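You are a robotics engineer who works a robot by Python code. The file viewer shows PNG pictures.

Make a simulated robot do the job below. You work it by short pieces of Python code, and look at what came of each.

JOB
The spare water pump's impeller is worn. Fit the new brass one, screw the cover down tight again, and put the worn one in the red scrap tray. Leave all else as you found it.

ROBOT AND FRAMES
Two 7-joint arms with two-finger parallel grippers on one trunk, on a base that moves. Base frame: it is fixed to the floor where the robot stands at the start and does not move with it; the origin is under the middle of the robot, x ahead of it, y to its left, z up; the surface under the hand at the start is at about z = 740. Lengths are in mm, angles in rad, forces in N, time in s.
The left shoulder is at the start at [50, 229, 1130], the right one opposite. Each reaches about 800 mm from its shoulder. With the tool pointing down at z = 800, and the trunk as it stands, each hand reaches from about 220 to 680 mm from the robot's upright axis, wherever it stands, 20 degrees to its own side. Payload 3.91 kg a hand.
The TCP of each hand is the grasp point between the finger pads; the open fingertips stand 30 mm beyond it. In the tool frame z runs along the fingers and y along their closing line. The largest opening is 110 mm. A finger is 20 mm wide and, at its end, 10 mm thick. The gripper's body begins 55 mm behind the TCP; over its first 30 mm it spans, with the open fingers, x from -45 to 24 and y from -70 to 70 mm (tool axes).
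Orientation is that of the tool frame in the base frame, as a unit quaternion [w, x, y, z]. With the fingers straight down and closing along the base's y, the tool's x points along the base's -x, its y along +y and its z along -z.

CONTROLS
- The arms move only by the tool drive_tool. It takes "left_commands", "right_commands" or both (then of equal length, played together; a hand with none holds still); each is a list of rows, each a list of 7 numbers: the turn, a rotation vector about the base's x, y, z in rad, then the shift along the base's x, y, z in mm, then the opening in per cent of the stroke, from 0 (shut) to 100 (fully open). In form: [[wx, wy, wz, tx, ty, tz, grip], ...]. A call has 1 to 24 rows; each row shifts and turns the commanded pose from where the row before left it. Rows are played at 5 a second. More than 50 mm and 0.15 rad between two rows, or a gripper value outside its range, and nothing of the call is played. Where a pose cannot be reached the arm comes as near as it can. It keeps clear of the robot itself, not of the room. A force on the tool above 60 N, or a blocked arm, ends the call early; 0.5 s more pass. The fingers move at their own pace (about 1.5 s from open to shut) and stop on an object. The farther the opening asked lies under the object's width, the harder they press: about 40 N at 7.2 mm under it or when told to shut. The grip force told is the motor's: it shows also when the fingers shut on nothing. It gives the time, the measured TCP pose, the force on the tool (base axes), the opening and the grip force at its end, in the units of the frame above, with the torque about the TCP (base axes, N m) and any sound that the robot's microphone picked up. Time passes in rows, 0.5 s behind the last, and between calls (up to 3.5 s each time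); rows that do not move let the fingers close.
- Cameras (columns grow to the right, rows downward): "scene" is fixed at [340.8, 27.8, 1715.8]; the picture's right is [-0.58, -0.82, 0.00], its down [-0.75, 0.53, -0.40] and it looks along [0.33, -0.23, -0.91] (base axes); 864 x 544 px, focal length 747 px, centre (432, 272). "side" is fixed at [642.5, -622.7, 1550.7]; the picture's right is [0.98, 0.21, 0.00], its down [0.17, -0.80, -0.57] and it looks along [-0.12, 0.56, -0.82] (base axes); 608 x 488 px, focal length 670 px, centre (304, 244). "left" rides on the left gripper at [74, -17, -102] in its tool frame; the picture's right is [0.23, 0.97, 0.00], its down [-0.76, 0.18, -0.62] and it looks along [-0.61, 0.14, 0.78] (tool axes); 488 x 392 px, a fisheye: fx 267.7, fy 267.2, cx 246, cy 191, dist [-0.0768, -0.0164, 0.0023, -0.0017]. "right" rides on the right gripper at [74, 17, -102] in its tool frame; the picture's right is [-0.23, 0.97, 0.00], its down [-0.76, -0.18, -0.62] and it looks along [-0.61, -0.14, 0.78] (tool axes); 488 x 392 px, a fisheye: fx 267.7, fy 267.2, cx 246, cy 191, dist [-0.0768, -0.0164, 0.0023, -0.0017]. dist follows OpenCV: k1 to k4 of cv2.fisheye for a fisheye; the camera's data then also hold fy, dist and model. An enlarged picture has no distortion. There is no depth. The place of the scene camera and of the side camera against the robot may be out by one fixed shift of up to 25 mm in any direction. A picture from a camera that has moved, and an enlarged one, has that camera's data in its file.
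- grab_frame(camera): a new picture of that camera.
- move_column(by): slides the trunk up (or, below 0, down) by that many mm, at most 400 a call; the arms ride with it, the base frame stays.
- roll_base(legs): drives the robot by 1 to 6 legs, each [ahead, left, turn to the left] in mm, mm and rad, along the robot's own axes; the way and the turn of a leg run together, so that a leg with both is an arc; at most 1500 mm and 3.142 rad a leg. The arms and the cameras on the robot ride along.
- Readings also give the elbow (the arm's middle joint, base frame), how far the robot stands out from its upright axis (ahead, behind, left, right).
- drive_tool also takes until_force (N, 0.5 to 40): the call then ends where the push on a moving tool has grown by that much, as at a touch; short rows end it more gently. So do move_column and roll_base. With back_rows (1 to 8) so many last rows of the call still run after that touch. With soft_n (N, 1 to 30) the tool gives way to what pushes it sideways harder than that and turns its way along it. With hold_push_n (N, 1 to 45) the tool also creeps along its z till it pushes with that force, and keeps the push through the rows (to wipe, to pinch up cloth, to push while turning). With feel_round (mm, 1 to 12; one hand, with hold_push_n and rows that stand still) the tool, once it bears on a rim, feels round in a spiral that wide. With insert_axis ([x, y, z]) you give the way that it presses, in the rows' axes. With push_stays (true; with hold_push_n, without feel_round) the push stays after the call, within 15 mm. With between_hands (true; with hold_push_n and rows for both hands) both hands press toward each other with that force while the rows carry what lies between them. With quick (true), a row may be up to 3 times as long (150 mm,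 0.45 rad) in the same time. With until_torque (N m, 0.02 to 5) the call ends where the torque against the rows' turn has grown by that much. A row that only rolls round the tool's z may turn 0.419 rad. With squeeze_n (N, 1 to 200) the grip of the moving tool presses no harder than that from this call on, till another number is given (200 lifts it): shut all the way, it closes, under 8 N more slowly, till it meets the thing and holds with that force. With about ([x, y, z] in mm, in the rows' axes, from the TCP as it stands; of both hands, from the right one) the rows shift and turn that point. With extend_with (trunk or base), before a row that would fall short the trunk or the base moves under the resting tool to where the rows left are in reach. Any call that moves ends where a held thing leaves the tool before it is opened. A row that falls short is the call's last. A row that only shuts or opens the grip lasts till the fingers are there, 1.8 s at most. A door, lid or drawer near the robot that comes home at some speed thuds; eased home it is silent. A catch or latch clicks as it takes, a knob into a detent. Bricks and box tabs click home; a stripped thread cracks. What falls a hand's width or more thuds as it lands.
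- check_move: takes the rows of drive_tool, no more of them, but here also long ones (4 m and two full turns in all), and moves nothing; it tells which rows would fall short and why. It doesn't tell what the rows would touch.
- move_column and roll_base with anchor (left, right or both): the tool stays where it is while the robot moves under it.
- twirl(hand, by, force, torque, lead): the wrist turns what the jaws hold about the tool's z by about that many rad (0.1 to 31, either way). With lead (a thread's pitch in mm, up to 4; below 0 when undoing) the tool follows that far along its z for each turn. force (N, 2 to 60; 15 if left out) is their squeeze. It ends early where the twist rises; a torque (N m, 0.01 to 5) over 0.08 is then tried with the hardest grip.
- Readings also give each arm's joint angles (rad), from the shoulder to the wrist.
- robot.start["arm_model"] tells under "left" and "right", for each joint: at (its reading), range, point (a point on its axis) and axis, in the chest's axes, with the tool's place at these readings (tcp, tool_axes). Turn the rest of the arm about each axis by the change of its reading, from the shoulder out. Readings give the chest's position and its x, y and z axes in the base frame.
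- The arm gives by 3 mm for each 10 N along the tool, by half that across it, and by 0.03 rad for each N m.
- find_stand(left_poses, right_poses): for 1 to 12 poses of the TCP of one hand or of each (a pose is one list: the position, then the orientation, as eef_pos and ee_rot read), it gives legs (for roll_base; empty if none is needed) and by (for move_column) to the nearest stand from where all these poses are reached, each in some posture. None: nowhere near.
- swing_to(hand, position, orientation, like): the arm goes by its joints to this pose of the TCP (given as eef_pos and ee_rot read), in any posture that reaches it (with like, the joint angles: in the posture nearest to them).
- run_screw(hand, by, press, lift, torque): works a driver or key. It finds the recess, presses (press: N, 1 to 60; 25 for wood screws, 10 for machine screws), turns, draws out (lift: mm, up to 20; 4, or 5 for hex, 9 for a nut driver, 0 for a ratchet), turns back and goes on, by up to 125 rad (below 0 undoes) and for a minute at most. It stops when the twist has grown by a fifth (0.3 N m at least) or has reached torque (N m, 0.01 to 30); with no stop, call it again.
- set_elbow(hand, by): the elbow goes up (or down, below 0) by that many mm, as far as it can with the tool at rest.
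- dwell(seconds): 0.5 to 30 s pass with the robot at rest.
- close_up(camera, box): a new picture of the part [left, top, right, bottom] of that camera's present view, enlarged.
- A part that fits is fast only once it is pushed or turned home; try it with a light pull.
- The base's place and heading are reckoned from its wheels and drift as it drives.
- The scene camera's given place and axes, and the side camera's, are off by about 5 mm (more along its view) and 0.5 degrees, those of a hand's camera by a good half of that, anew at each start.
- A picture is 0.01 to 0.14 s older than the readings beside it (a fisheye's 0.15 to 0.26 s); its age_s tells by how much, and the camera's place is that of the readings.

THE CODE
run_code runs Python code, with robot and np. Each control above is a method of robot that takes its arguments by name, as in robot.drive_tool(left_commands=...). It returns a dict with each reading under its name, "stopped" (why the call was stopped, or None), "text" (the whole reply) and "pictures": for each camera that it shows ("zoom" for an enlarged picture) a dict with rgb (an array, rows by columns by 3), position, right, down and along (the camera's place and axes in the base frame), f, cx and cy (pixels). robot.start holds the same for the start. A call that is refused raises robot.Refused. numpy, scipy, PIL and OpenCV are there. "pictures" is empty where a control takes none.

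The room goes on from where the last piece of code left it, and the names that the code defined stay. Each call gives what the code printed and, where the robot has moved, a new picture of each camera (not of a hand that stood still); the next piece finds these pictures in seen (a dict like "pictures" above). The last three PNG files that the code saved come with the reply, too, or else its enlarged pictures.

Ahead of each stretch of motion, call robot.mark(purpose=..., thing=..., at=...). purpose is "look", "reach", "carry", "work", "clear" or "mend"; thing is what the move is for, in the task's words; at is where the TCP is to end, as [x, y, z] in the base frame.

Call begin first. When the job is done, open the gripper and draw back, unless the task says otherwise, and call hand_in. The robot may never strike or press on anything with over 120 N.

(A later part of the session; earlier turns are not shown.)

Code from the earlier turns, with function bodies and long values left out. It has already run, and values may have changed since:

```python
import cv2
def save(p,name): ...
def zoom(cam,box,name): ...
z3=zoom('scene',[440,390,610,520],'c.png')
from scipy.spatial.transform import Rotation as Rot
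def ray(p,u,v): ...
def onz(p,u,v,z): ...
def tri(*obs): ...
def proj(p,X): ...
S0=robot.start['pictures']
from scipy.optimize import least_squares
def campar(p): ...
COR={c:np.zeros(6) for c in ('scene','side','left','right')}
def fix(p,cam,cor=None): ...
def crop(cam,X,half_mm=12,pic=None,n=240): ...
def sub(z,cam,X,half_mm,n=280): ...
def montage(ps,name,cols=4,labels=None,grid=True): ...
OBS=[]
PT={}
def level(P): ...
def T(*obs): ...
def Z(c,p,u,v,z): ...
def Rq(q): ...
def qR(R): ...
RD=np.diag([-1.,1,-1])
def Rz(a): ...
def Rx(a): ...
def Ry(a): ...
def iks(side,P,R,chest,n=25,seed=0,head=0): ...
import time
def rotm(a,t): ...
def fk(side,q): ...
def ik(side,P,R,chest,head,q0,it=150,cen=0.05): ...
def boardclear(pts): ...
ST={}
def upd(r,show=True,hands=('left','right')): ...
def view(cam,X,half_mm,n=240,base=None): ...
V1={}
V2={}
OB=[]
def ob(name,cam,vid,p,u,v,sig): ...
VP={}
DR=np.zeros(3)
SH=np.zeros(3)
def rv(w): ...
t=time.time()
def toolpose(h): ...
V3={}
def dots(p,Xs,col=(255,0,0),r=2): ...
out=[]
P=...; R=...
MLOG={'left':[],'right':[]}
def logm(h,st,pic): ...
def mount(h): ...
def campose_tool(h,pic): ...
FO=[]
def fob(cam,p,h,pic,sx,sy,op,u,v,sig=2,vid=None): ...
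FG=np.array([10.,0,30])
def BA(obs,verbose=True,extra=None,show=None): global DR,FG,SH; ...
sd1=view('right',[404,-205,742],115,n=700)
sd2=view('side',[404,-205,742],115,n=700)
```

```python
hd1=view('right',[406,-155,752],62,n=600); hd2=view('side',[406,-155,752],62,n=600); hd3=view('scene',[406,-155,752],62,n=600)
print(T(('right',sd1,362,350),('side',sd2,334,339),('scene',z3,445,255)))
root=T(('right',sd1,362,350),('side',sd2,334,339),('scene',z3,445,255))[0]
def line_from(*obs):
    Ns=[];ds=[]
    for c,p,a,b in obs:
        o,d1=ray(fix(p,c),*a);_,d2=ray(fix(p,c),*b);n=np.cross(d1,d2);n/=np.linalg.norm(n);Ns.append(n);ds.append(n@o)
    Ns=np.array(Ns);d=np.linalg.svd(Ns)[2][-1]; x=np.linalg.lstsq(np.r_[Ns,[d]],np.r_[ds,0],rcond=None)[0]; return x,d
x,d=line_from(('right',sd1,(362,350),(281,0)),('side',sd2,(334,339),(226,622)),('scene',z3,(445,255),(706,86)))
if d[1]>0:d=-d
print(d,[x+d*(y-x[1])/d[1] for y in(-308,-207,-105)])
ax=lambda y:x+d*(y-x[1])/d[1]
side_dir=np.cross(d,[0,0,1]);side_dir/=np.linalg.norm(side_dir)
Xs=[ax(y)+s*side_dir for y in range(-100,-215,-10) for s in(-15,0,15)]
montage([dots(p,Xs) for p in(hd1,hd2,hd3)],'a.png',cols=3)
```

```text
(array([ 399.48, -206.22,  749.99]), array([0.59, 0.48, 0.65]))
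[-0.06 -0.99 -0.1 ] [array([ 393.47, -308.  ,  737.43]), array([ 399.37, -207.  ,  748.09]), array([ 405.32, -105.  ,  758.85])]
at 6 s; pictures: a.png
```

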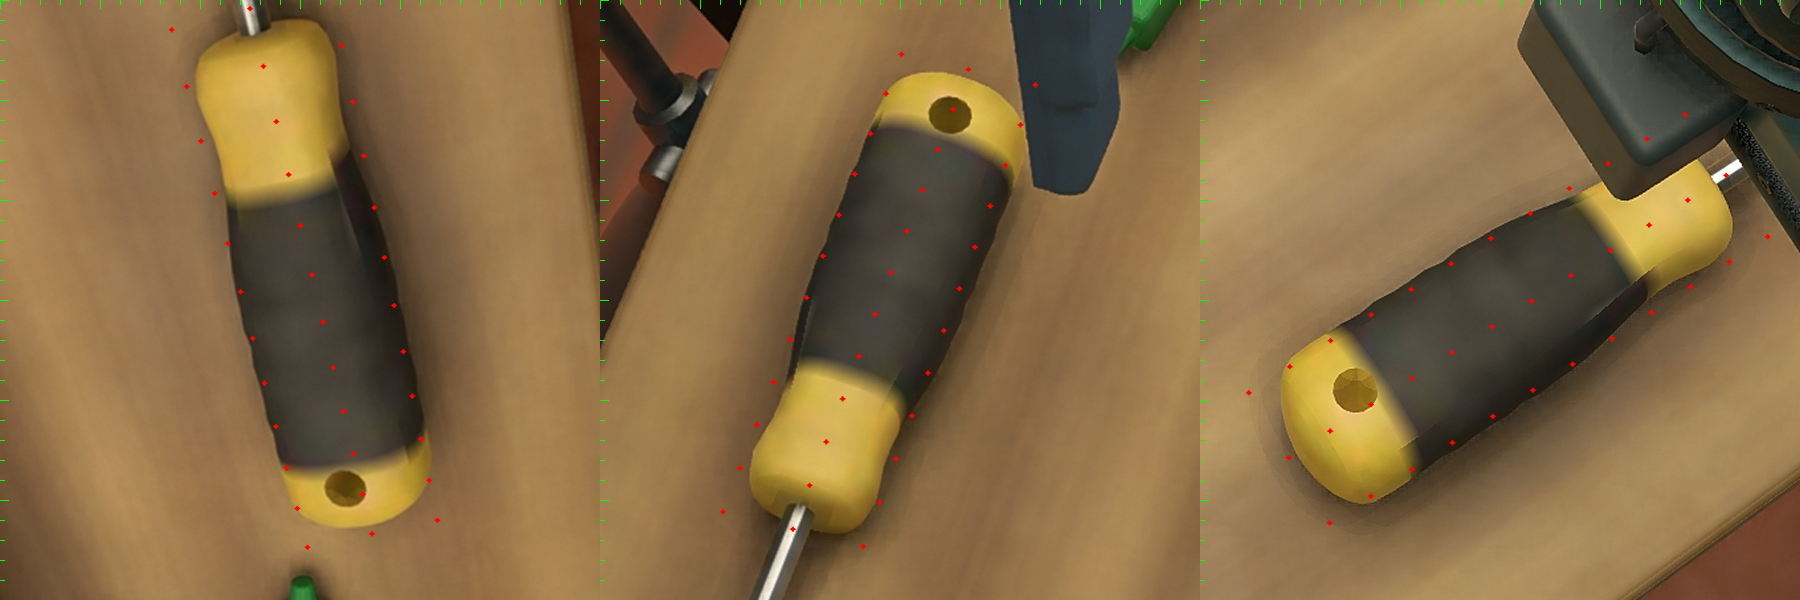

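```python
from scipy.spatial.transform import Slerp
def pose(h): return np.array(ST[h+'_eef_pos'],float),Rq(ST[h+'_ee_rot'])
GR={'left':100.,'right':100.}
def pct(mm): return float(np.clip(mm/110*100,0,100))
def lg(R): return Rot.from_matrix(R).as_rotvec()
def dense(P0,R0,g0,wps,blend=25):
    """waypoints (P,R,g); None keeps. Returns dense samples with rounded corners"""
    W=[(np.array(P0,float),R0,g0)]
    for w in wps:
        w=tuple(w)+(None,)*(3-len(w))
        W.append((W[-1][0] if w[0] is None else np.array(w[0],float),W[-1][1] if w[1] is None else w[1],W[-1][2] if w[2] is None else w[2]))
    L=[max(np.linalg.norm(b[0]-a[0]),333*np.linalg.norm(lg(b[1]@a[1].T)),1e-3) for a,b in zip(W,W[1:])]
    def mix(a,b,t): return (a[0]+(b[0]-a[0])*t,rv(lg(b[1]@a[1].T)*t)@a[1],a[2]+(b[2]-a[2])*t)
    S=[W[0]]; n=len(L)
    for i in range(n):
        b0=0 if i==0 else min(blend,L[i]/2,L[i-1]/2); b1=0 if i==n-1 else min(blend,L[i]/2,L[i+1]/2)
        for t in np.linspace(b0/L[i],1-b1/L[i],30)[1:]: S.append(mix(W[i],W[i+1],t))
        if i<n-1:
            a=mix(W[i],W[i+1],1-b1/L[i]); c=mix(W[i+1],W[i+2],b1/L[i+1])
            for t in np.linspace(0,1,14)[1:]: S.append(mix(mix(a,W[i+1],t),mix(W[i+1],c,t),t))
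    s=np.r_[0,np.cumsum([max(np.linalg.norm(b[0]-a[0]),333*np.linalg.norm(lg(b[1]@a[1].T)),1e-6) for a,b in zip(S,S[1:])])]
    def at(x):
        i=min(max(np.searchsorted(s,x)-1,0),len(S)-2); return mix(S[i],S[i+1],np.clip((x-s[i])/(s[i+1]-s[i]),0,1))
    return at,s[-1]
def prof(n):
    k=np.arange(n)+0.5; w=np.minimum(1,np.minimum(k+0.3,n-k+0.1)/2.6); return w/w.sum()
def nrows(L,v):
    n=1
    while prof(n).max()*L>v: n+=1
    return n
def mkrows(at,L,n,ease=True):
    xs=np.r_[0,np.cumsum(prof(n) if ease else np.ones(n)/n)]*L; Q=[at(x) for x in xs]
    return [[*map(float,lg(b[1]@a[1].T)),*map(float,b[0]-a[0]),float(np.clip(b[2],0,100))] for a,b in zip(Q,Q[1:])]
LAST={}
def drive(show=True,**kw):
    r=robot.drive_tool(**kw); hs=[h for h in('left','right') if h+'_commands' in kw]
    for h in hs: GR[h]=kw[h+'_commands'][-1][6]
    upd(r,show,hs); LAST['r']=r
    ex=[l for l in r['text'].split('\n') if not l.startswith(('clock','left_','right_','trunk travel','robot x','stands out','chest'))]
    if ex and show: print('  >>',ex)
    return r
def go(left=None,right=None,v=42,blend=25,check=False,n=None,ease=True,show=True,tail=0,**kw):
    D={h:dense(*pose(h),GR[h],w,blend) for h,w in(('left',left),('right',right)) if w}
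    n=n or max(nrows(L,v) for _,L in D.values())
    rows={h+'_commands':mkrows(*D[h],n,ease) for h in D}
    for k in rows: rows[k]+=[[0,0,0,0,0,0,rows[k][-1][6]]]*tail
    if check:
        print(n,'rows:',robot.check_move(**{k:x[:24] for k,x in rows.items()})['text']); return
    assert n+tail<=24,n
    return drive(show=show,**rows,**kw)
def grip(h,g,**kw): return drive(**{h+'_commands':[[0,0,0,0,0,0,g]]},**kw)
yawS=np.pi/2-0.059
RS=Rz(yawS)@RD
robot.mark(purpose='reach',thing='screwdriver',at=[400.4,-190,774])
go(right=[([400.4,-190,786],RS,pct(52))],check=True)
go(right=[([400.4,-190,786],RS,pct(52))])
r=drive(right_commands=[[0,0,0,0,0,-2,pct(52)]]*12,until_force=3)
```

```text
6 rows: every row is in reach
stopped: None | t 7.7
right [ 399.1 -188.9  788.2] [0.001, -0.685, 0.728, 0.001] F [-0.1 -0.3 -0.1] T [0.02, 0.01, 0.02] open 52.3 grip 0.0 
   q [ 1.3   0.73 -1.86  2.19  1.12 -1.32 -0.21] elbow [308.0, -464.0, 1061.0]
  >> ["right joints allow a turn about the tool's z of: [3.665, -2.967]"]
stopped: stopped in row 10 (right hand): the force on the tool changed by as much as was asked; the commanded pose now lies on the row's line, as far along as the tool got | t 10.3
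right [ 399.9 -189.1  770.9] [0.0, -0.685, 0.728, 0.0] F [-1.1  0.   0.5] T [0.0, 0.0, 0.03] open 52.3 grip 0.0 
   q [ 1.26  0.72 -1.88  2.15  1.08 -1.29 -0.21] elbow [308.2, -458.1, 1049.3]
  >> ["right joints allow a turn about the tool's z of: [3.84, -2.967]", "stopped in row 10 (right hand): the force on the tool changed by as much as was asked; the commanded pose now lies on the row's line, as far along as the tool got"]
at 10 s; pictures: scene, right, side
```

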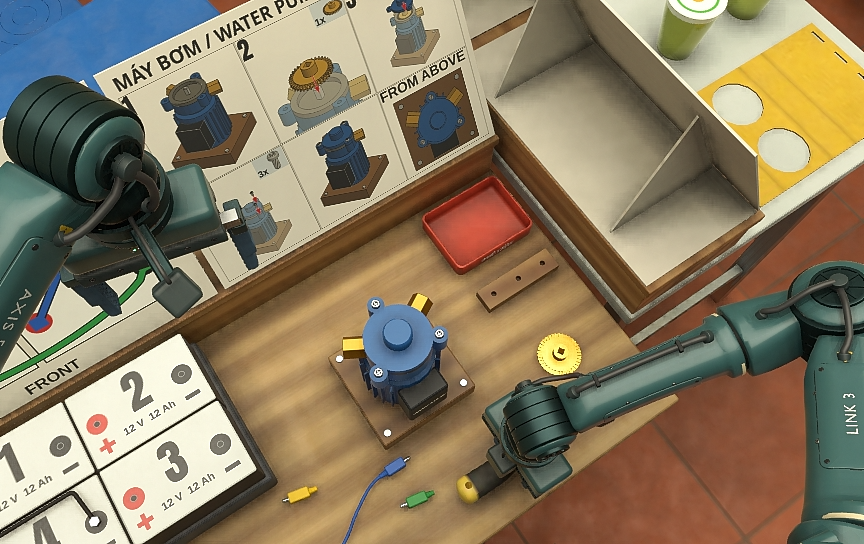

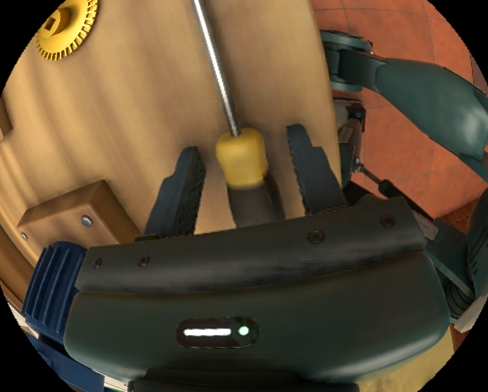

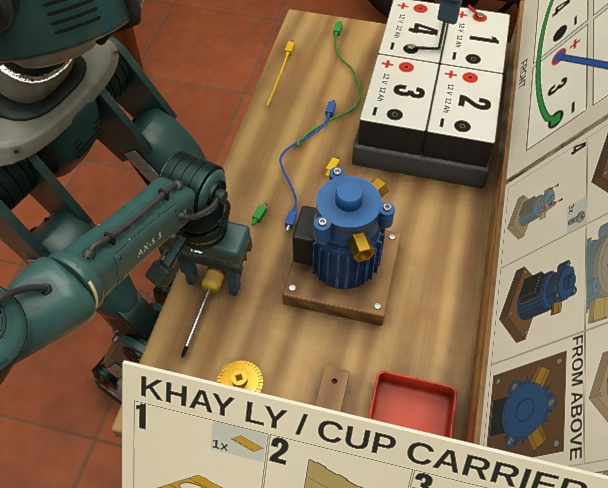

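```python
logm('right',ST,seen['right'])
P,R=campose_tool('right',seen['right']); print(P)
V4={}
for n in('b2','b4','imp'): V4['right',n]=view('right',PT[n],14,n=300)
for c in('right','side'):
    for s in(-1,1): V4[c,s]=view(c,P+R@[0,s*28,28],20,n=300)
V4['side','sd']=view('side',[399,-215,750],30,n=300)
montage([dots(p,[P+R@[x*FG[0],sg*(26.15+FG[1]),FG[2]] for x in(-1,1) for sg in(-1,1)],r=1) for p in V4.values()],'a.png',labels=list(V4))
rs=view('right',[398,-230,748],70,n=600); save(rs,'b.png'); PIC4=seen['right']
```

```text
[ 400.36 -190.09  770.58]
at 10 s; pictures: a.png, b.png
```

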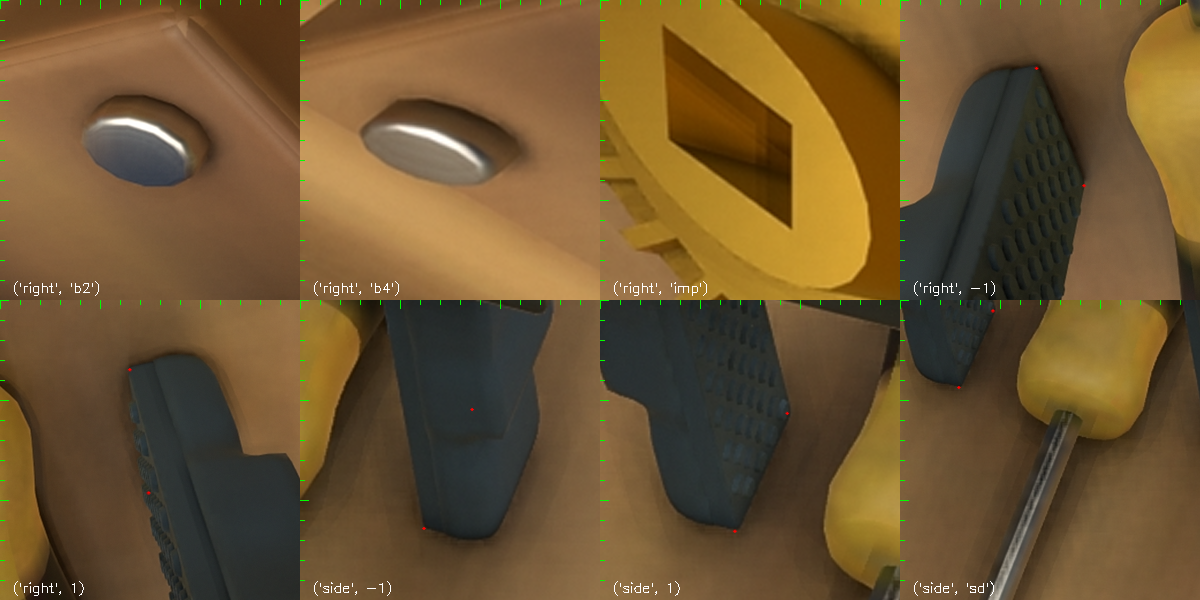

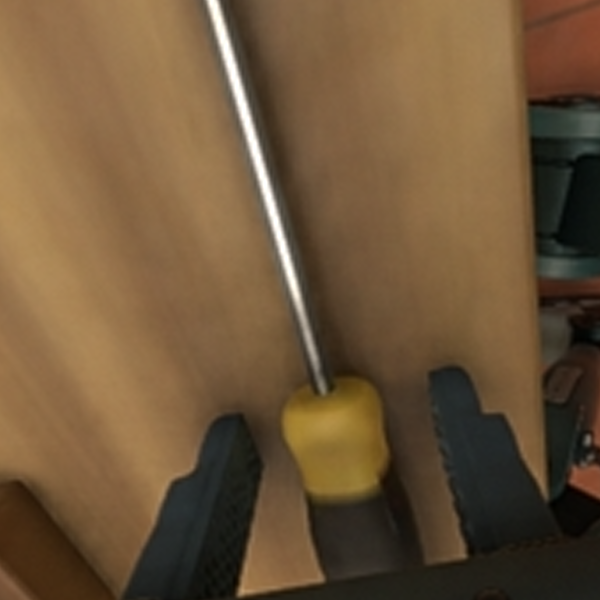

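```python
for n,uv in(('b2',(137,151)),('b4',(126,153)),('imp',(129.8,131.6))): ob(n,'right','right2',V4['right',n],*uv,2)
for c,s,sx,uv in[('right',-1,1,(137,68)),('right',-1,-1,(185,185)),('right',1,1,(130,69)),('side',-1,1,(124,228)),('side',1,1,(137,229)),('side',1,-1,(190,110))]:
    fob(c,V4[c,s],'right',PIC4,sx,s,52.3,*uv,2,'right2' if c=='side' else None)
FO[3]=FO[3][:9]+(8,)+FO[3][10:]
BA(OB,extra=level)
def pose(h):
    pic=robot.grab_frame(camera=h)['pictures'][h]; return campose_tool(h,pic)
print(pose('right')[0])
robot.mark(purpose='reach',thing='screwdriver',at=[400.4,-190,772.5])
r=drive(right_commands=[[0,0,0,0,0,2,pct(45)],[0,0,0,0,0,0,0]])
```

```text
scene [ 0.63 15.    1.87] [23.03 -4.6   9.47]
side [-1.44 -3.09 -1.56] [-15.1   14.4   -6.64]
left [ 7.2  -5.66 -5.45] [-1.86 -0.68 -2.02]
right [-1.77 -2.02  5.3 ] [ 1.43  1.4  -7.59]
shift [ -8.41 -19.61  -4.38] drift [ 0.22 -0.4  -2.79] finger [ 9.73  1.03 30.3 ] rms 0.49816735934496814
{'left0': [0.3, -0.1, 0.1, 0.1, 0.1, -0.0], 'left1': [-0.3, 0.6, -0.2, -0.6, -0.1, -0.0], 'right0': [-0.2, 0.1, -0.1, -0.1, -0.1, 0.1], 'right1': [0.5, -0.1, -0.3, 0.6, -0.3, 0.1], 'right2': [0.0, 0.3, 0.4, 0.0, 0.4, -0.2]}
b1 [633.64 -76.66 772.11] [0.37 0.4  0.84]
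b2 [ 514.48 -189.55  772.11] [0.29 0.33 0.83]
b3 [517.49 -73.38 772.15] [0.33 0.36 0.85]
b4 [ 630.35 -192.75  772.16] [0.36 0.4  0.85]
h1 [ 594.41 -301.99  755.53] [0.37 0.41 0.87]
h2 [ 593.18 -344.04  755.55] [0.41 0.46 0.89]
h3 [ 592.01 -386.07  755.52] [0.44 0.51 0.9 ]
hh [ 407.66 -118.36  771.03] [0.29 0.35 0.87]
imp [ 476.31 -324.25  758.02] [0.34 0.38 0.86]
sA [ 620.99 -134.01  909.69] [0.34 0.32 0.82]
sB [ 549.36 -172.87  909.78] [0.32 0.31 0.82]
sC [551.72 -91.45 909.79] [0.31 0.3  0.82]
tip [ 393.41 -308.2   744.83] [0.47 0.51 1.14]
[ 400.36 -190.09  770.58]
stopped: None | t 11.1
right [ 399.8 -190.1  772.4] [0.0, -0.685, 0.728, 0.001] F [-1.1 -0.1  0.4] T [-0.01, 0.0, 0.01] open 26.1 grip 40.4 
   q [ 1.27  0.72 -1.88  2.16  1.09 -1.3  -0.22] elbow [305.5, -462.9, 1052.1]
  >> ["right joints allow a turn about the tool's z of: [3.84, -2.967]"]
at 11 s; pictures: scene, right, side
```

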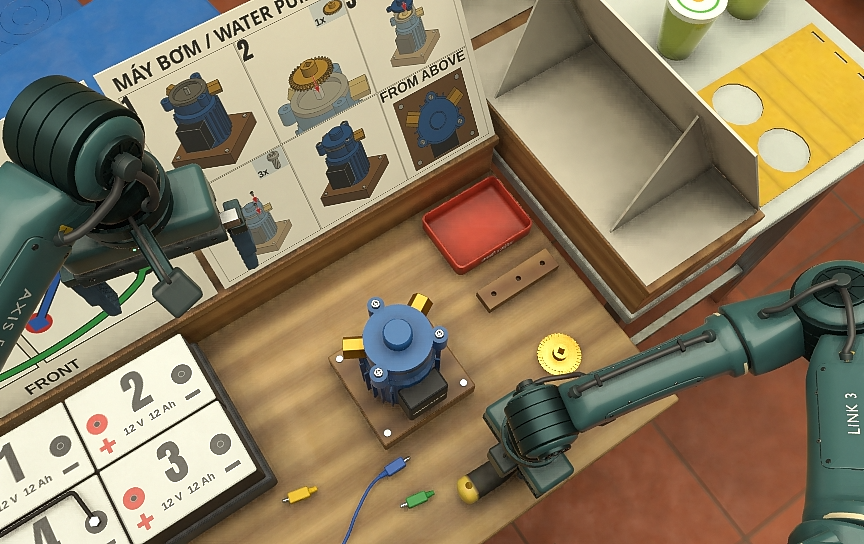

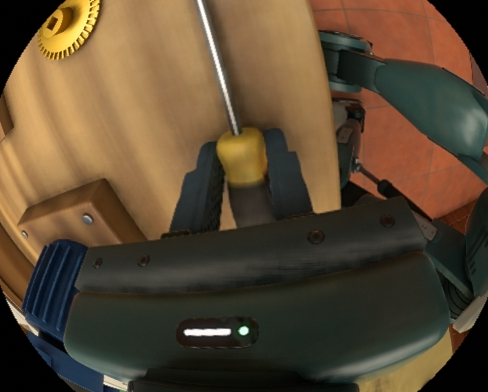

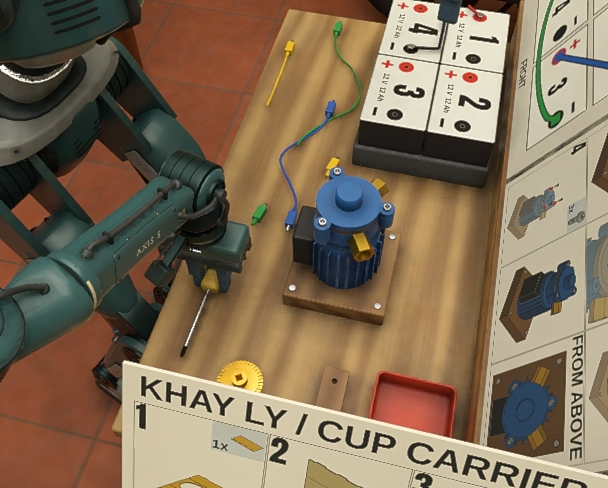

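```python
logm('right',ST,seen['right']); PICK_SD=pose('right'); print(PICK_SD[0])
RHr=Rx(0.72)@Rz(np.pi/2)@RD; PHr=np.array([505,-115,1065.])
RHl=Rx(-0.785)@RD; PHl0=np.array([505,-13,1141.])
wr=[([402,-190,850],None,0),(PHr,RHr,0)]; wl=[(PHl0,RHl,pct(54))]
go(left=wl,right=wr,blend=50,check=True)
```

```text
[ 400.12 -189.4   774.12]
10 rows: every row is in reach
at 11 s; pictures: scene, side
```

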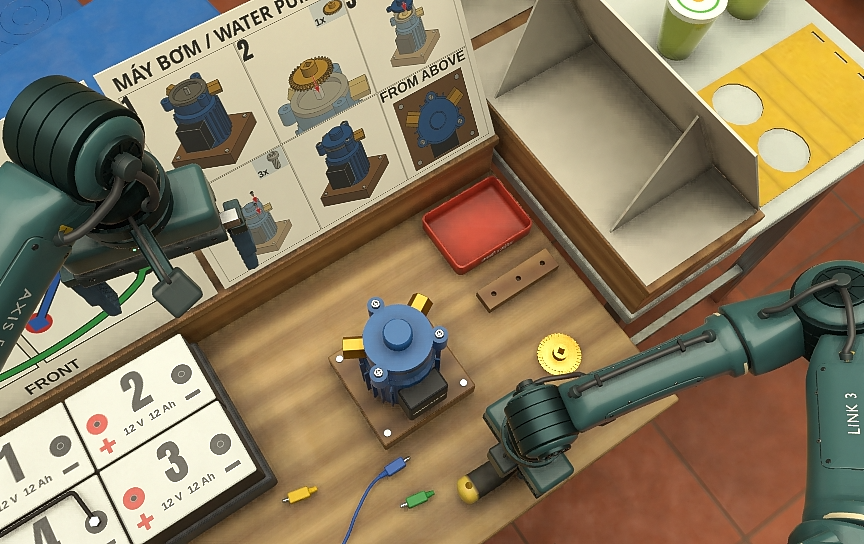

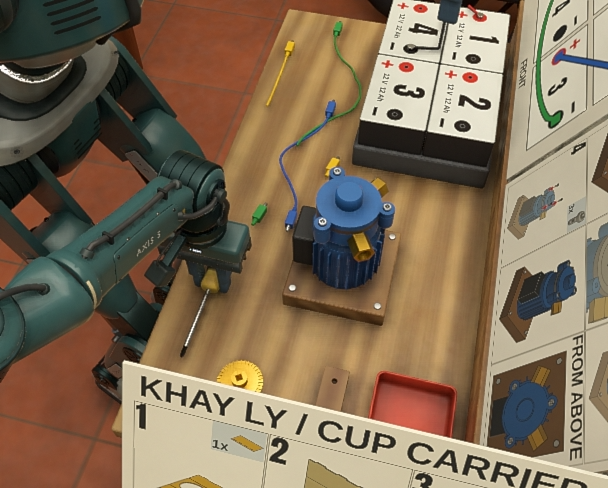

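```python
def pose(h):
    pic=robot.grab_frame(camera=h)['pictures'][h]; P1,R1=campose_tool(h,pic)
    P2,R2=np.array(ST[h+'_eef_pos'],float),Rq(ST[h+'_ee_rot'])
    return (P1+P2)/2, rv(lg(R2@R1.T)*0.4)@R1
PICK_SD=pose('right')
robot.mark(purpose='carry',thing='screwdriver',at=PHr.tolist())
r=go(left=wl,right=wr,blend=50,n=12)
```

```text
stopped: None | t 14.3
left [ 505.2  -14.3 1140.2] [0.001, -0.001, 0.923, -0.384] F [ 0.  -0.1  0. ] T [0.0, -0.02, 0.02] open 53.6 grip 0.2 
   q [ 1.76  0.92 -1.26  2.17 -1.2   1.09 -1.56] elbow [488.4, 405.2, 1176.8]
right [ 505.2 -116.6 1063.3] [-0.251, 0.663, -0.661, -0.248] F [ 0.6 -0.4 -1.2] T [0.02, -0.02, -0.04] open 26.1 grip 40.6 
   q [ 1.54  0.72 -1.28  1.91  2.05 -1.24 -0.64] elbow [314.1, -462.7, 1128.8]
  >> ["left joints allow a turn about the tool's z of: [1.396, -5.411]", "right joints allow a turn about the tool's z of: [4.189, -2.443]"]
at 14 s; pictures: scene, right, left, side
```

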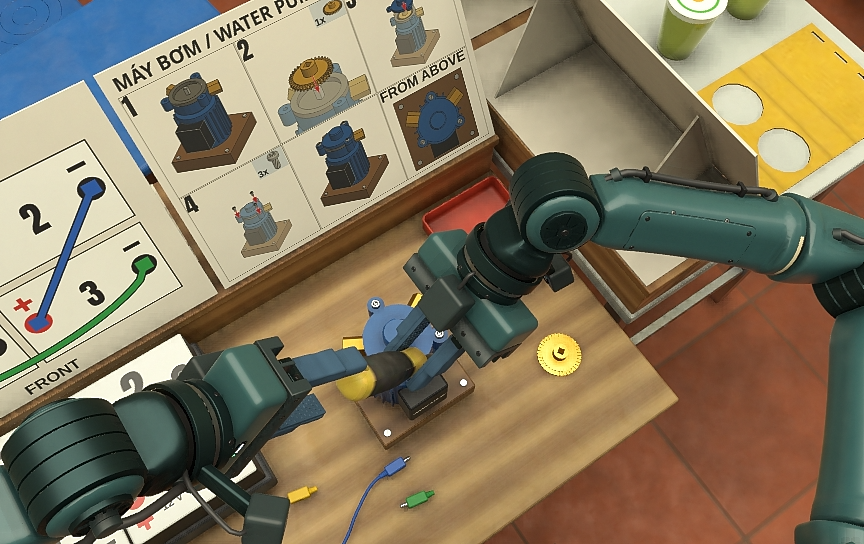

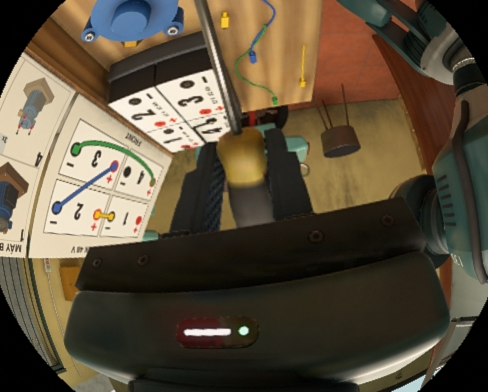

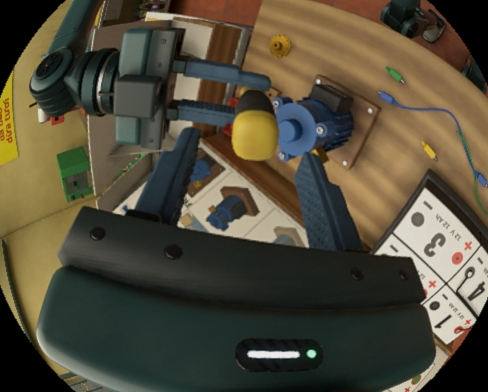

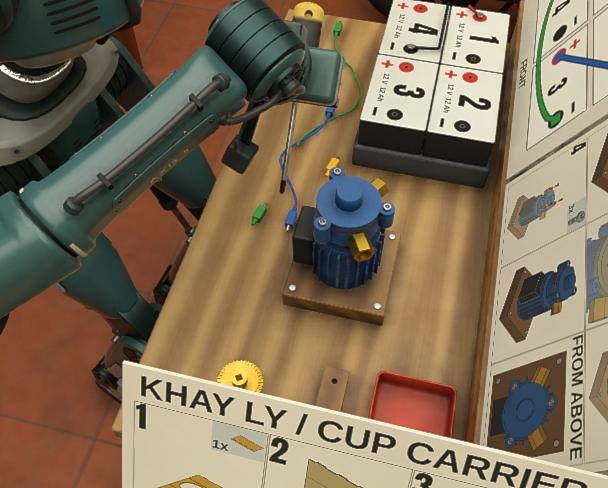

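```python
for h in MLOG: logm(h,ST,seen[h])
PIC5=dict(seen)
Pr,Rr=pose('right'); Pl,Rl=pose('left'); print(Pr,Pl)
dd=Rr@np.array([1,0,0.05]); dd/=np.linalg.norm(dd); c0=Pr+Rr@[0,0,17.5]
tipg=c0+118*dd; hhg=c0-71.5*dd-15*Rr[:,2]; print(tipg,hhg)
V5={}
V5['side','tip']=view('side',tipg,14,n=300)
V5['right','tip']=view('right',tipg,20,n=300)
V5['side','hh']=view('side',hhg,20,n=300)
V5['scene','hh']=view('scene',hhg,20,n=300)
for c,n in(('left','sC'),('left','imp'),('left','b3'),('left','b1'),('left','b2'),('right','sA'),('right','sC')): V5[c,n]=view(c,PT[n],14,n=300)
montage(list(V5.values()),'a.png',labels=list(V5))
h1=view('left',c0-50*dd,50,n=600); h2=view('scene',c0-20*dd,70,n=600)
ex,ey,ez=dd,Rr[:,1],np.cross(dd,Rr[:,1])
Xs=[c0+t*dd+s*e for t in(-84,-70,-50,-30,-10,16) for s in(-15,0,15) for e in(ez,)]+[tipg]
montage([dots(h1,Xs),dots(h2,Xs)],'b.png',cols=2)
```

```text
[ 504.76 -116.53 1063.33] [ 505.48  -13.73 1140.88]
[ 505.37 -189.66  968.  ] [ 504.43  -63.57 1111.24]
at 14 s; pictures: a.png, b.png
```

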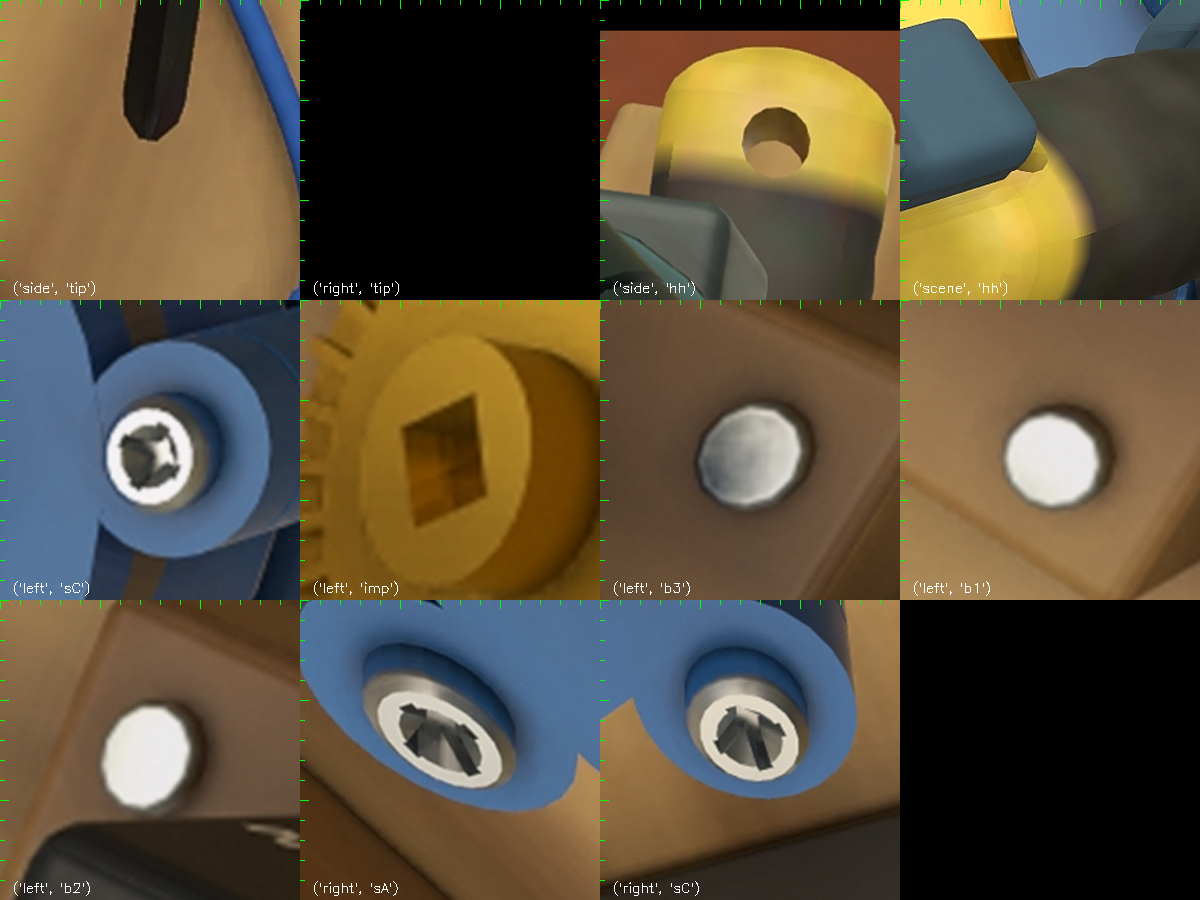

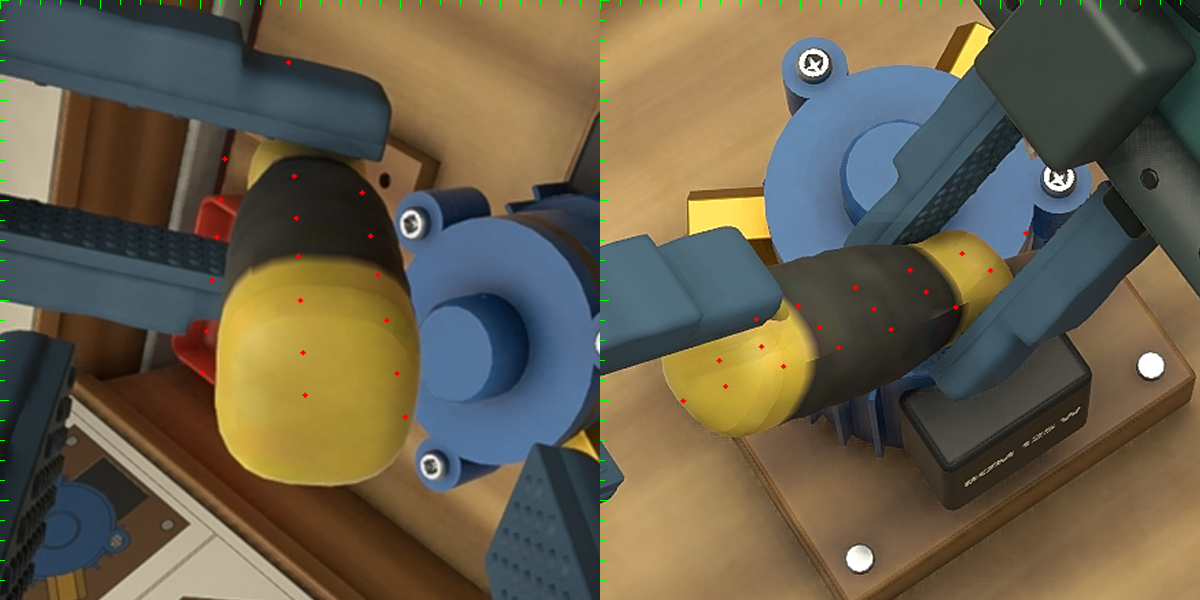

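```python
for (c,n),uv in zip([('left','sC'),('left','imp'),('left','b3'),('left','b1'),('left','b2'),('right','sA'),('right','sC')],[(150,156),(145.3,161),(150,157),(152,160),(147,156),(140,140),(149,137)]):
    ob(n,c,c+'5',V5[c,n],*uv,1.5)
for n,uv in(('sB',(411,223)),('sA',(431,467)),('h1',(385,181))): ob(n,'left','left5',h1,*uv,1.2)
BA(OB,extra=level)
sh1=view('right',c0+40*dd,32,n=500); sh2=view('side',c0+75*dd,50,n=500)
montage([sh1,sh2],'a.png',cols=2)
```

```text
scene [-0.12 13.99  0.85] [23.84 -5.07  9.47]
side [-0.3  -4.01 -2.42] [-14.26  16.03  -6.66]
left [ 7.92 -4.61 -5.68] [-1.83 -1.25 -1.36]
right [-2.5  -1.01  4.88] [ 1.11  0.58 -7.01]
shift [ -7.95 -20.59  -4.75] drift [ 0.3  -0.67 -2.86] finger [ 9.72  1.01 30.51] rms 0.5327153862351828
{'left0': [0.2, -0.2, 0.2, 0.1, 0.1, 0.0], 'left1': [-0.6, 0.4, 0.1, -0.5, -0.2, 0.2], 'left5': [0.3, -0.0, -0.4, 0.0, -0.0, -0.3], 'right0': [-0.2, 0.2, -0.0, -0.1, -0.1, 0.1], 'right1': [0.4, -0.1, -0.1, 0.5, -0.4, 0.2], 'right2': [-0.0, 0.4, 0.5, -0.1, 0.4, -0.2], 'right5': [0.3, 0.1, -0.1, 0.1, 0.2, -0.0]}
b1 [633.67 -76.42 771.05] [0.3  0.36 0.47]
b2 [ 514.48 -189.68  771.11] [0.24 0.31 0.47]
b3 [517.43 -73.32 771.09] [0.25 0.32 0.48]
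b4 [ 630.5  -192.73  771.09] [0.31 0.36 0.48]
h1 [ 594.67 -302.07  754.34] [0.32 0.37 0.53]
h2 [ 593.49 -344.14  754.36] [0.35 0.41 0.56]
h3 [ 592.36 -386.2   754.33] [0.38 0.45 0.57]
hh [ 407.51 -118.51  770.06] [0.25 0.33 0.53]
imp [ 476.5  -324.49  756.88] [0.3  0.35 0.53]
sA [ 621.19 -134.01  908.73] [0.26 0.28 0.4 ]
sB [ 549.49 -173.    908.8 ] [0.24 0.28 0.42]
sC [551.71 -91.5  908.76] [0.22 0.26 0.39]
tip [ 393.48 -308.52  743.69] [0.44 0.49 0.91]
at 14 s; pictures: a.png
```

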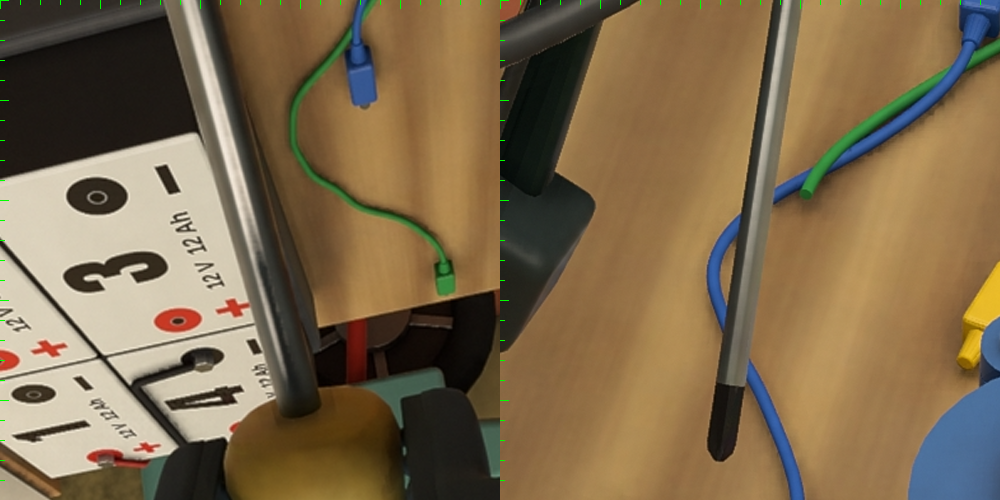

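```python
def raydist(c,p,uv,X,d):
    o,r_=ray(fix(p,c),*uv); n=np.cross(r_,d); n/=np.linalg.norm(n); return (X-o)@n
def fitaxis(x):
    X=c0+x[0]*ey+x[1]*ez; d=dd+x[2]*ey+x[3]*ez; d/=np.linalg.norm(d)
    r=[raydist('right',sh1,(191,0),X,d),raydist('right',sh1,(298.5,400),X,d),raydist('side',sh2,(286.5,0),X,d),raydist('side',sh2,(222,440),X,d),
       raydist('left',h1,(317.5,375),X,d),raydist('left',h1,(314.5,230),X,d)]
    tp=X+x[4]*d; o,r_=ray(fix(V5['side','tip'],'side'),150,139); r+=list(np.cross(tp-o,r_)*0.7); r.append((x[4]-118.3)/1.0)
    hp=X+(x[4]-190)*d-14.5*np.cross(d,ey); o,r_=ray(fix(V5['side','hh'],'side'),176,142); r+=list(np.cross(hp-o,r_)*0.5)
    return r
s=least_squares(fitaxis,[0,0,0,0,118]); print(np.round(s.x,4).tolist(),np.array(s.fun))
Xa=c0+s.x[0]*ey+s.x[1]*ez; da=dd+s.x[2]*ey+s.x[3]*ez; da/=np.linalg.norm(da); TIPw=Xa+s.x[4]*da
print('in right tool',Rr.T@(Xa-Pr),np.round(Rr.T@da,4).tolist(),Rr.T@(TIPw-Pr))
P0,R0=PICK_SD; print('lying',R0.T@(PT['tip']-P0),R0.T@(PT['hh']-P0),R0.T@(T(('right',sd1,362,350),('side',sd2,334,339),('scene',z3,445,255))[0]-P0))
ez2=np.cross(da,ey)
def ring(t,w,rc=9):
    out=[]
    for a in np.linspace(0,2*np.pi,28,endpoint=False):
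        out.append(TIPw-t*da+(np.sign(np.cos(a+1e-3))*(w-rc)+rc*np.cos(a))*ey+(np.sign(np.sin(a+1e-3))*(w-rc)+rc*np.sin(a))*ez2)
    return out
Xs=ring(190,15)+ring(150,15)+ring(110,13)+[TIPw-203*da]
montage([dots(h1,Xs,r=1),dots(h2,Xs,r=1)],'b.png',cols=2)
```

```text
[-0.2178, 3.9955, 0.0128, 0.015, 118.0304] [ 0.23 -0.33 -0.64  0.16  0.14 -0.2  -0.25 -0.21 -0.11 -0.27  0.87 -0.39 -0.77]
in right tool [-0.2  -0.22 21.49] [0.9978, 0.0128, 0.0649] [117.57   1.3   29.15]
lying [118.98  -0.63  29.43] [-71.56  -3.31   3.28] [17.04 -0.58 20.57]
at 14 s; pictures: b.png
```

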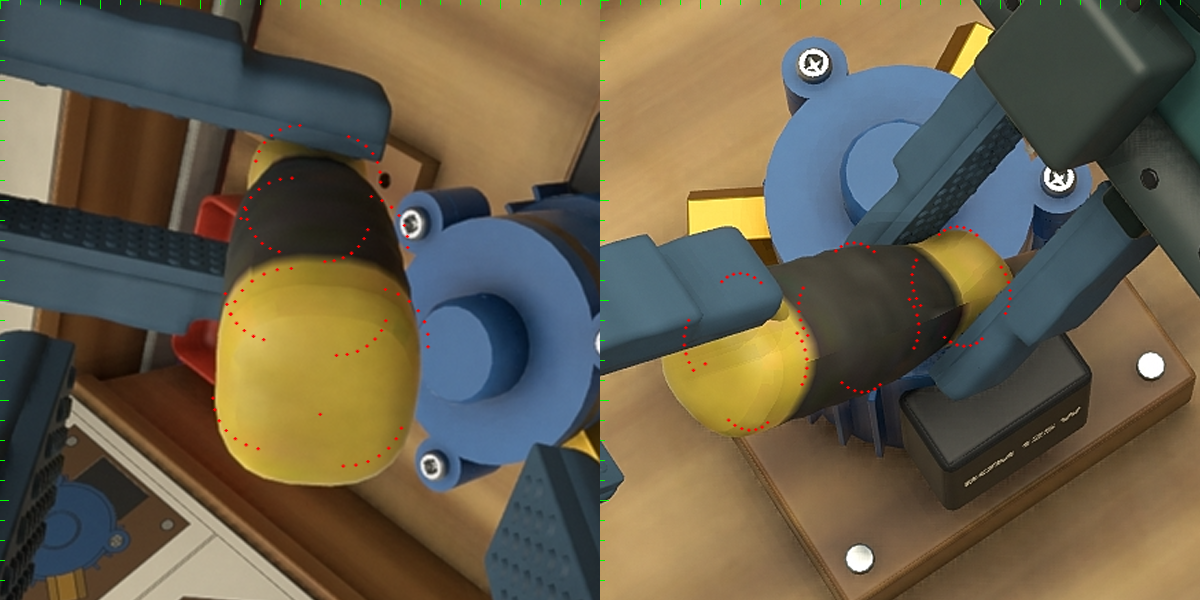

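```python
up=Rr@np.array([0,-0.2,-0.98]); yl=-(up-da*(up@da)); yl/=np.linalg.norm(yl)
RLg=np.array([np.cross(yl,da),yl,da]).T; PLg=TIPw-166*da
print(PLg,lg(RLg@Rl.T),RLg.T@(Pl-PLg))
robot.mark(purpose='reach',thing='screwdriver',at=PLg.tolist())
r=go(left=[(PLg-60*da,RLg,pct(50)),(PLg,RLg,pct(46))],v=22,blend=15)
Pl,Rl=pose('left'); Pr2,Rr2=pose('right'); print(RLg.T@(Pl-PLg),RLg.T@lg(Rl@RLg.T)*1000,Pr2-Pr)
```

```text
[ 505.43  -68.28 1081.23] [0.   0.15 0.13] [  1.3   -3.41 -80.75]
stopped: None | t 16.4
left [ 505.   -69.2 1081.5] [-0.042, -0.089, 0.921, -0.378] F [ 0.1  0.3 -0.2] T [0.0, -0.01, -0.02] open 46.3 grip 0.0 
   q [ 1.69  0.76 -1.39  2.15 -1.42  0.96 -1.27] elbow [515.6, 358.1, 1163.1]
  >> ["left joints allow a turn about the tool's z of: [1.745, -5.585]"]
[ 0.53 -0.38  0.81] [-7.29  1.32  2.34] [-0.1  -0.06 -0.08]
at 16 s; pictures: scene, left, side
```

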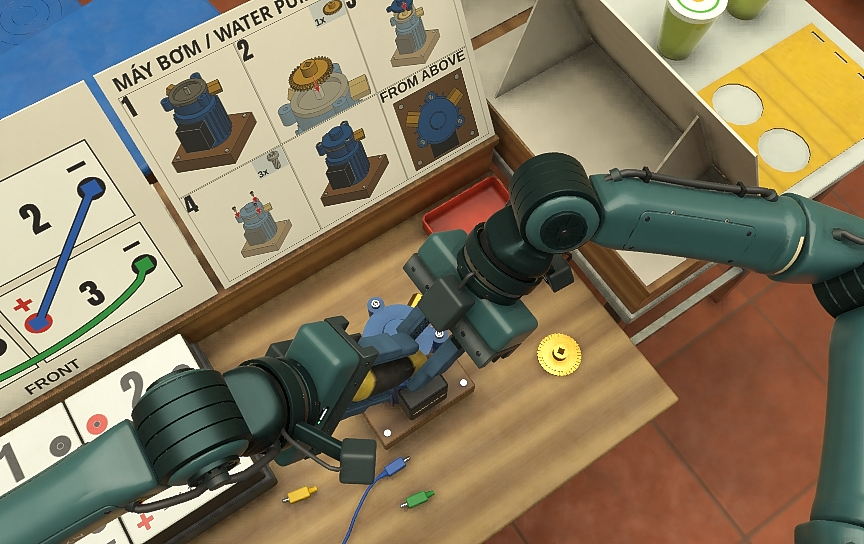

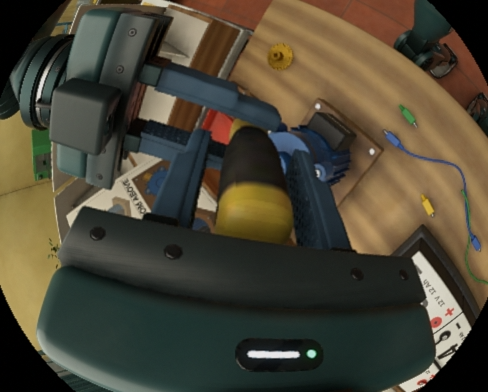

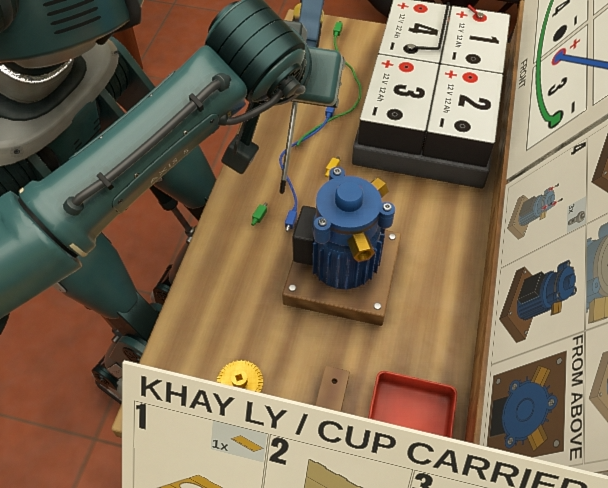

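```python
logm('left',ST,seen['left'])
r=grip('left',0); upd(r,True,('right',))
HAND_L=pose('left'); HAND_R=pose('right')
print(HAND_L[1].T@(TIPw-HAND_L[0]))
```

```text
stopped: None | t 17.2
left [ 505.   -69.2 1081.6] [-0.042, -0.089, 0.921, -0.378] F [0.2 0.  0.1] T [0.04, -0.01, 0.02] open 29.4 grip 40.1 
   q [ 1.69  0.76 -1.39  2.15 -1.42  0.96 -1.27] elbow [515.6, 358.1, 1163.1]
  >> ["left joints allow a turn about the tool's z of: [1.745, -5.585]"]
stopped: None | t 17.2
right [ 505.2 -116.7 1063.2] [-0.251, 0.662, -0.661, -0.248] F [-0.2  0.4 -1.1] T [0.0, 0.0, -0.01] open 26.1 grip 39.7 
   q [ 1.54  0.72 -1.28  1.91  2.05 -1.24 -0.64] elbow [314.1, -462.7, 1128.8]
[ -0.74  -0.68 165.33]
at 17 s; pictures: scene, left, side
```

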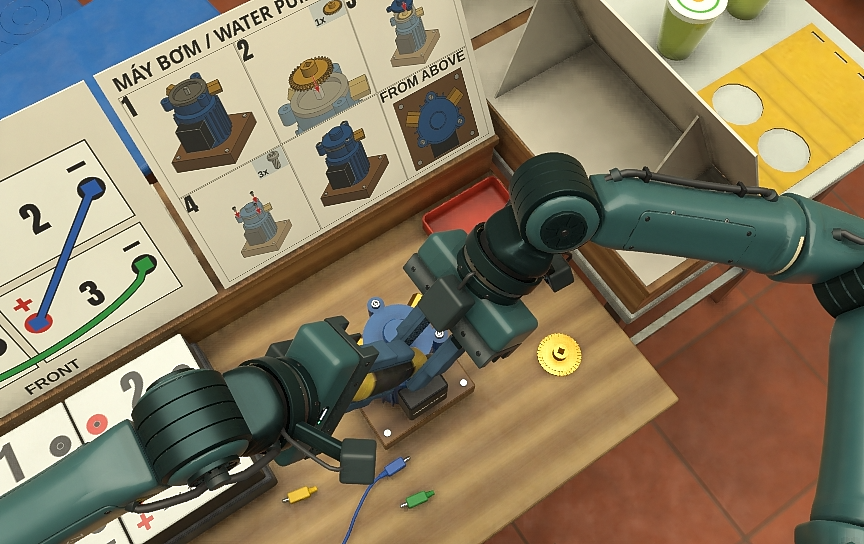

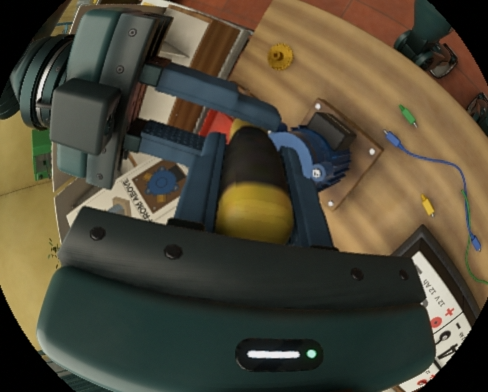

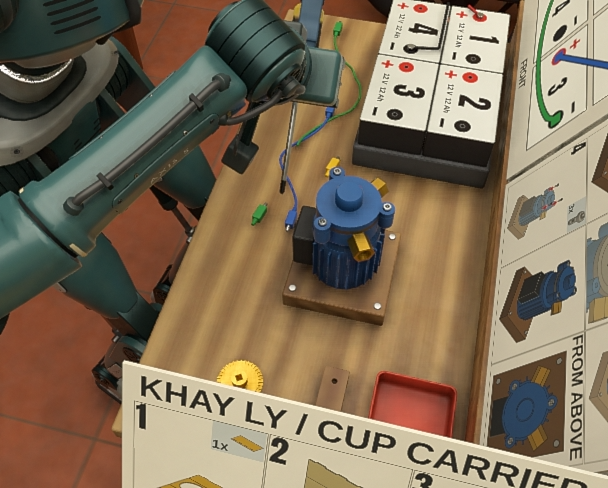

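```python
Pr,Rr=pose('right')
WAIT=np.array([450,-275,850.]); RW=Rz(0.5)@RD
robot.mark(purpose='clear',thing='screwdriver',at=WAIT.tolist())
zr=Rr[:,2]
rows=[[0,0,0,0,0,0,pct(48)]]+[[0,0,0,*(-zr*s),pct(48)] for s in(8,17,22)]
r=drive(right_commands=rows)
TIP=np.array([0,0,165.5])
RL=Rz(0.5)@RD
PC=PT['sC']+[0,0,8]-RL@TIP
wl=[(PC+[-2,2,28],RL,0),(PC,RL,0)]
wr=[([490,-245,1065],Rx(0.35)@Rz(1.2)@RD,pct(48)),(WAIT,RW,pct(48))]
go(left=wl,right=wr,blend=60,check=True)
```

```text
stopped: None | t 18.9
right [ 503.  -146.7 1099.6] [-0.251, 0.662, -0.661, -0.247] F [0.7 0.2 0.4] T [0.02, 0.0, 0.02] open 48.4 grip 0.1 
   q [ 1.58  0.77 -1.22  1.87  2.13 -1.34 -0.68] elbow [305.6, -472.5, 1139.7]
  >> ["right joints allow a turn about the tool's z of: [4.189, -2.443]"]
13 rows: every row is in reach
at 19 s; pictures: scene, right, side
```

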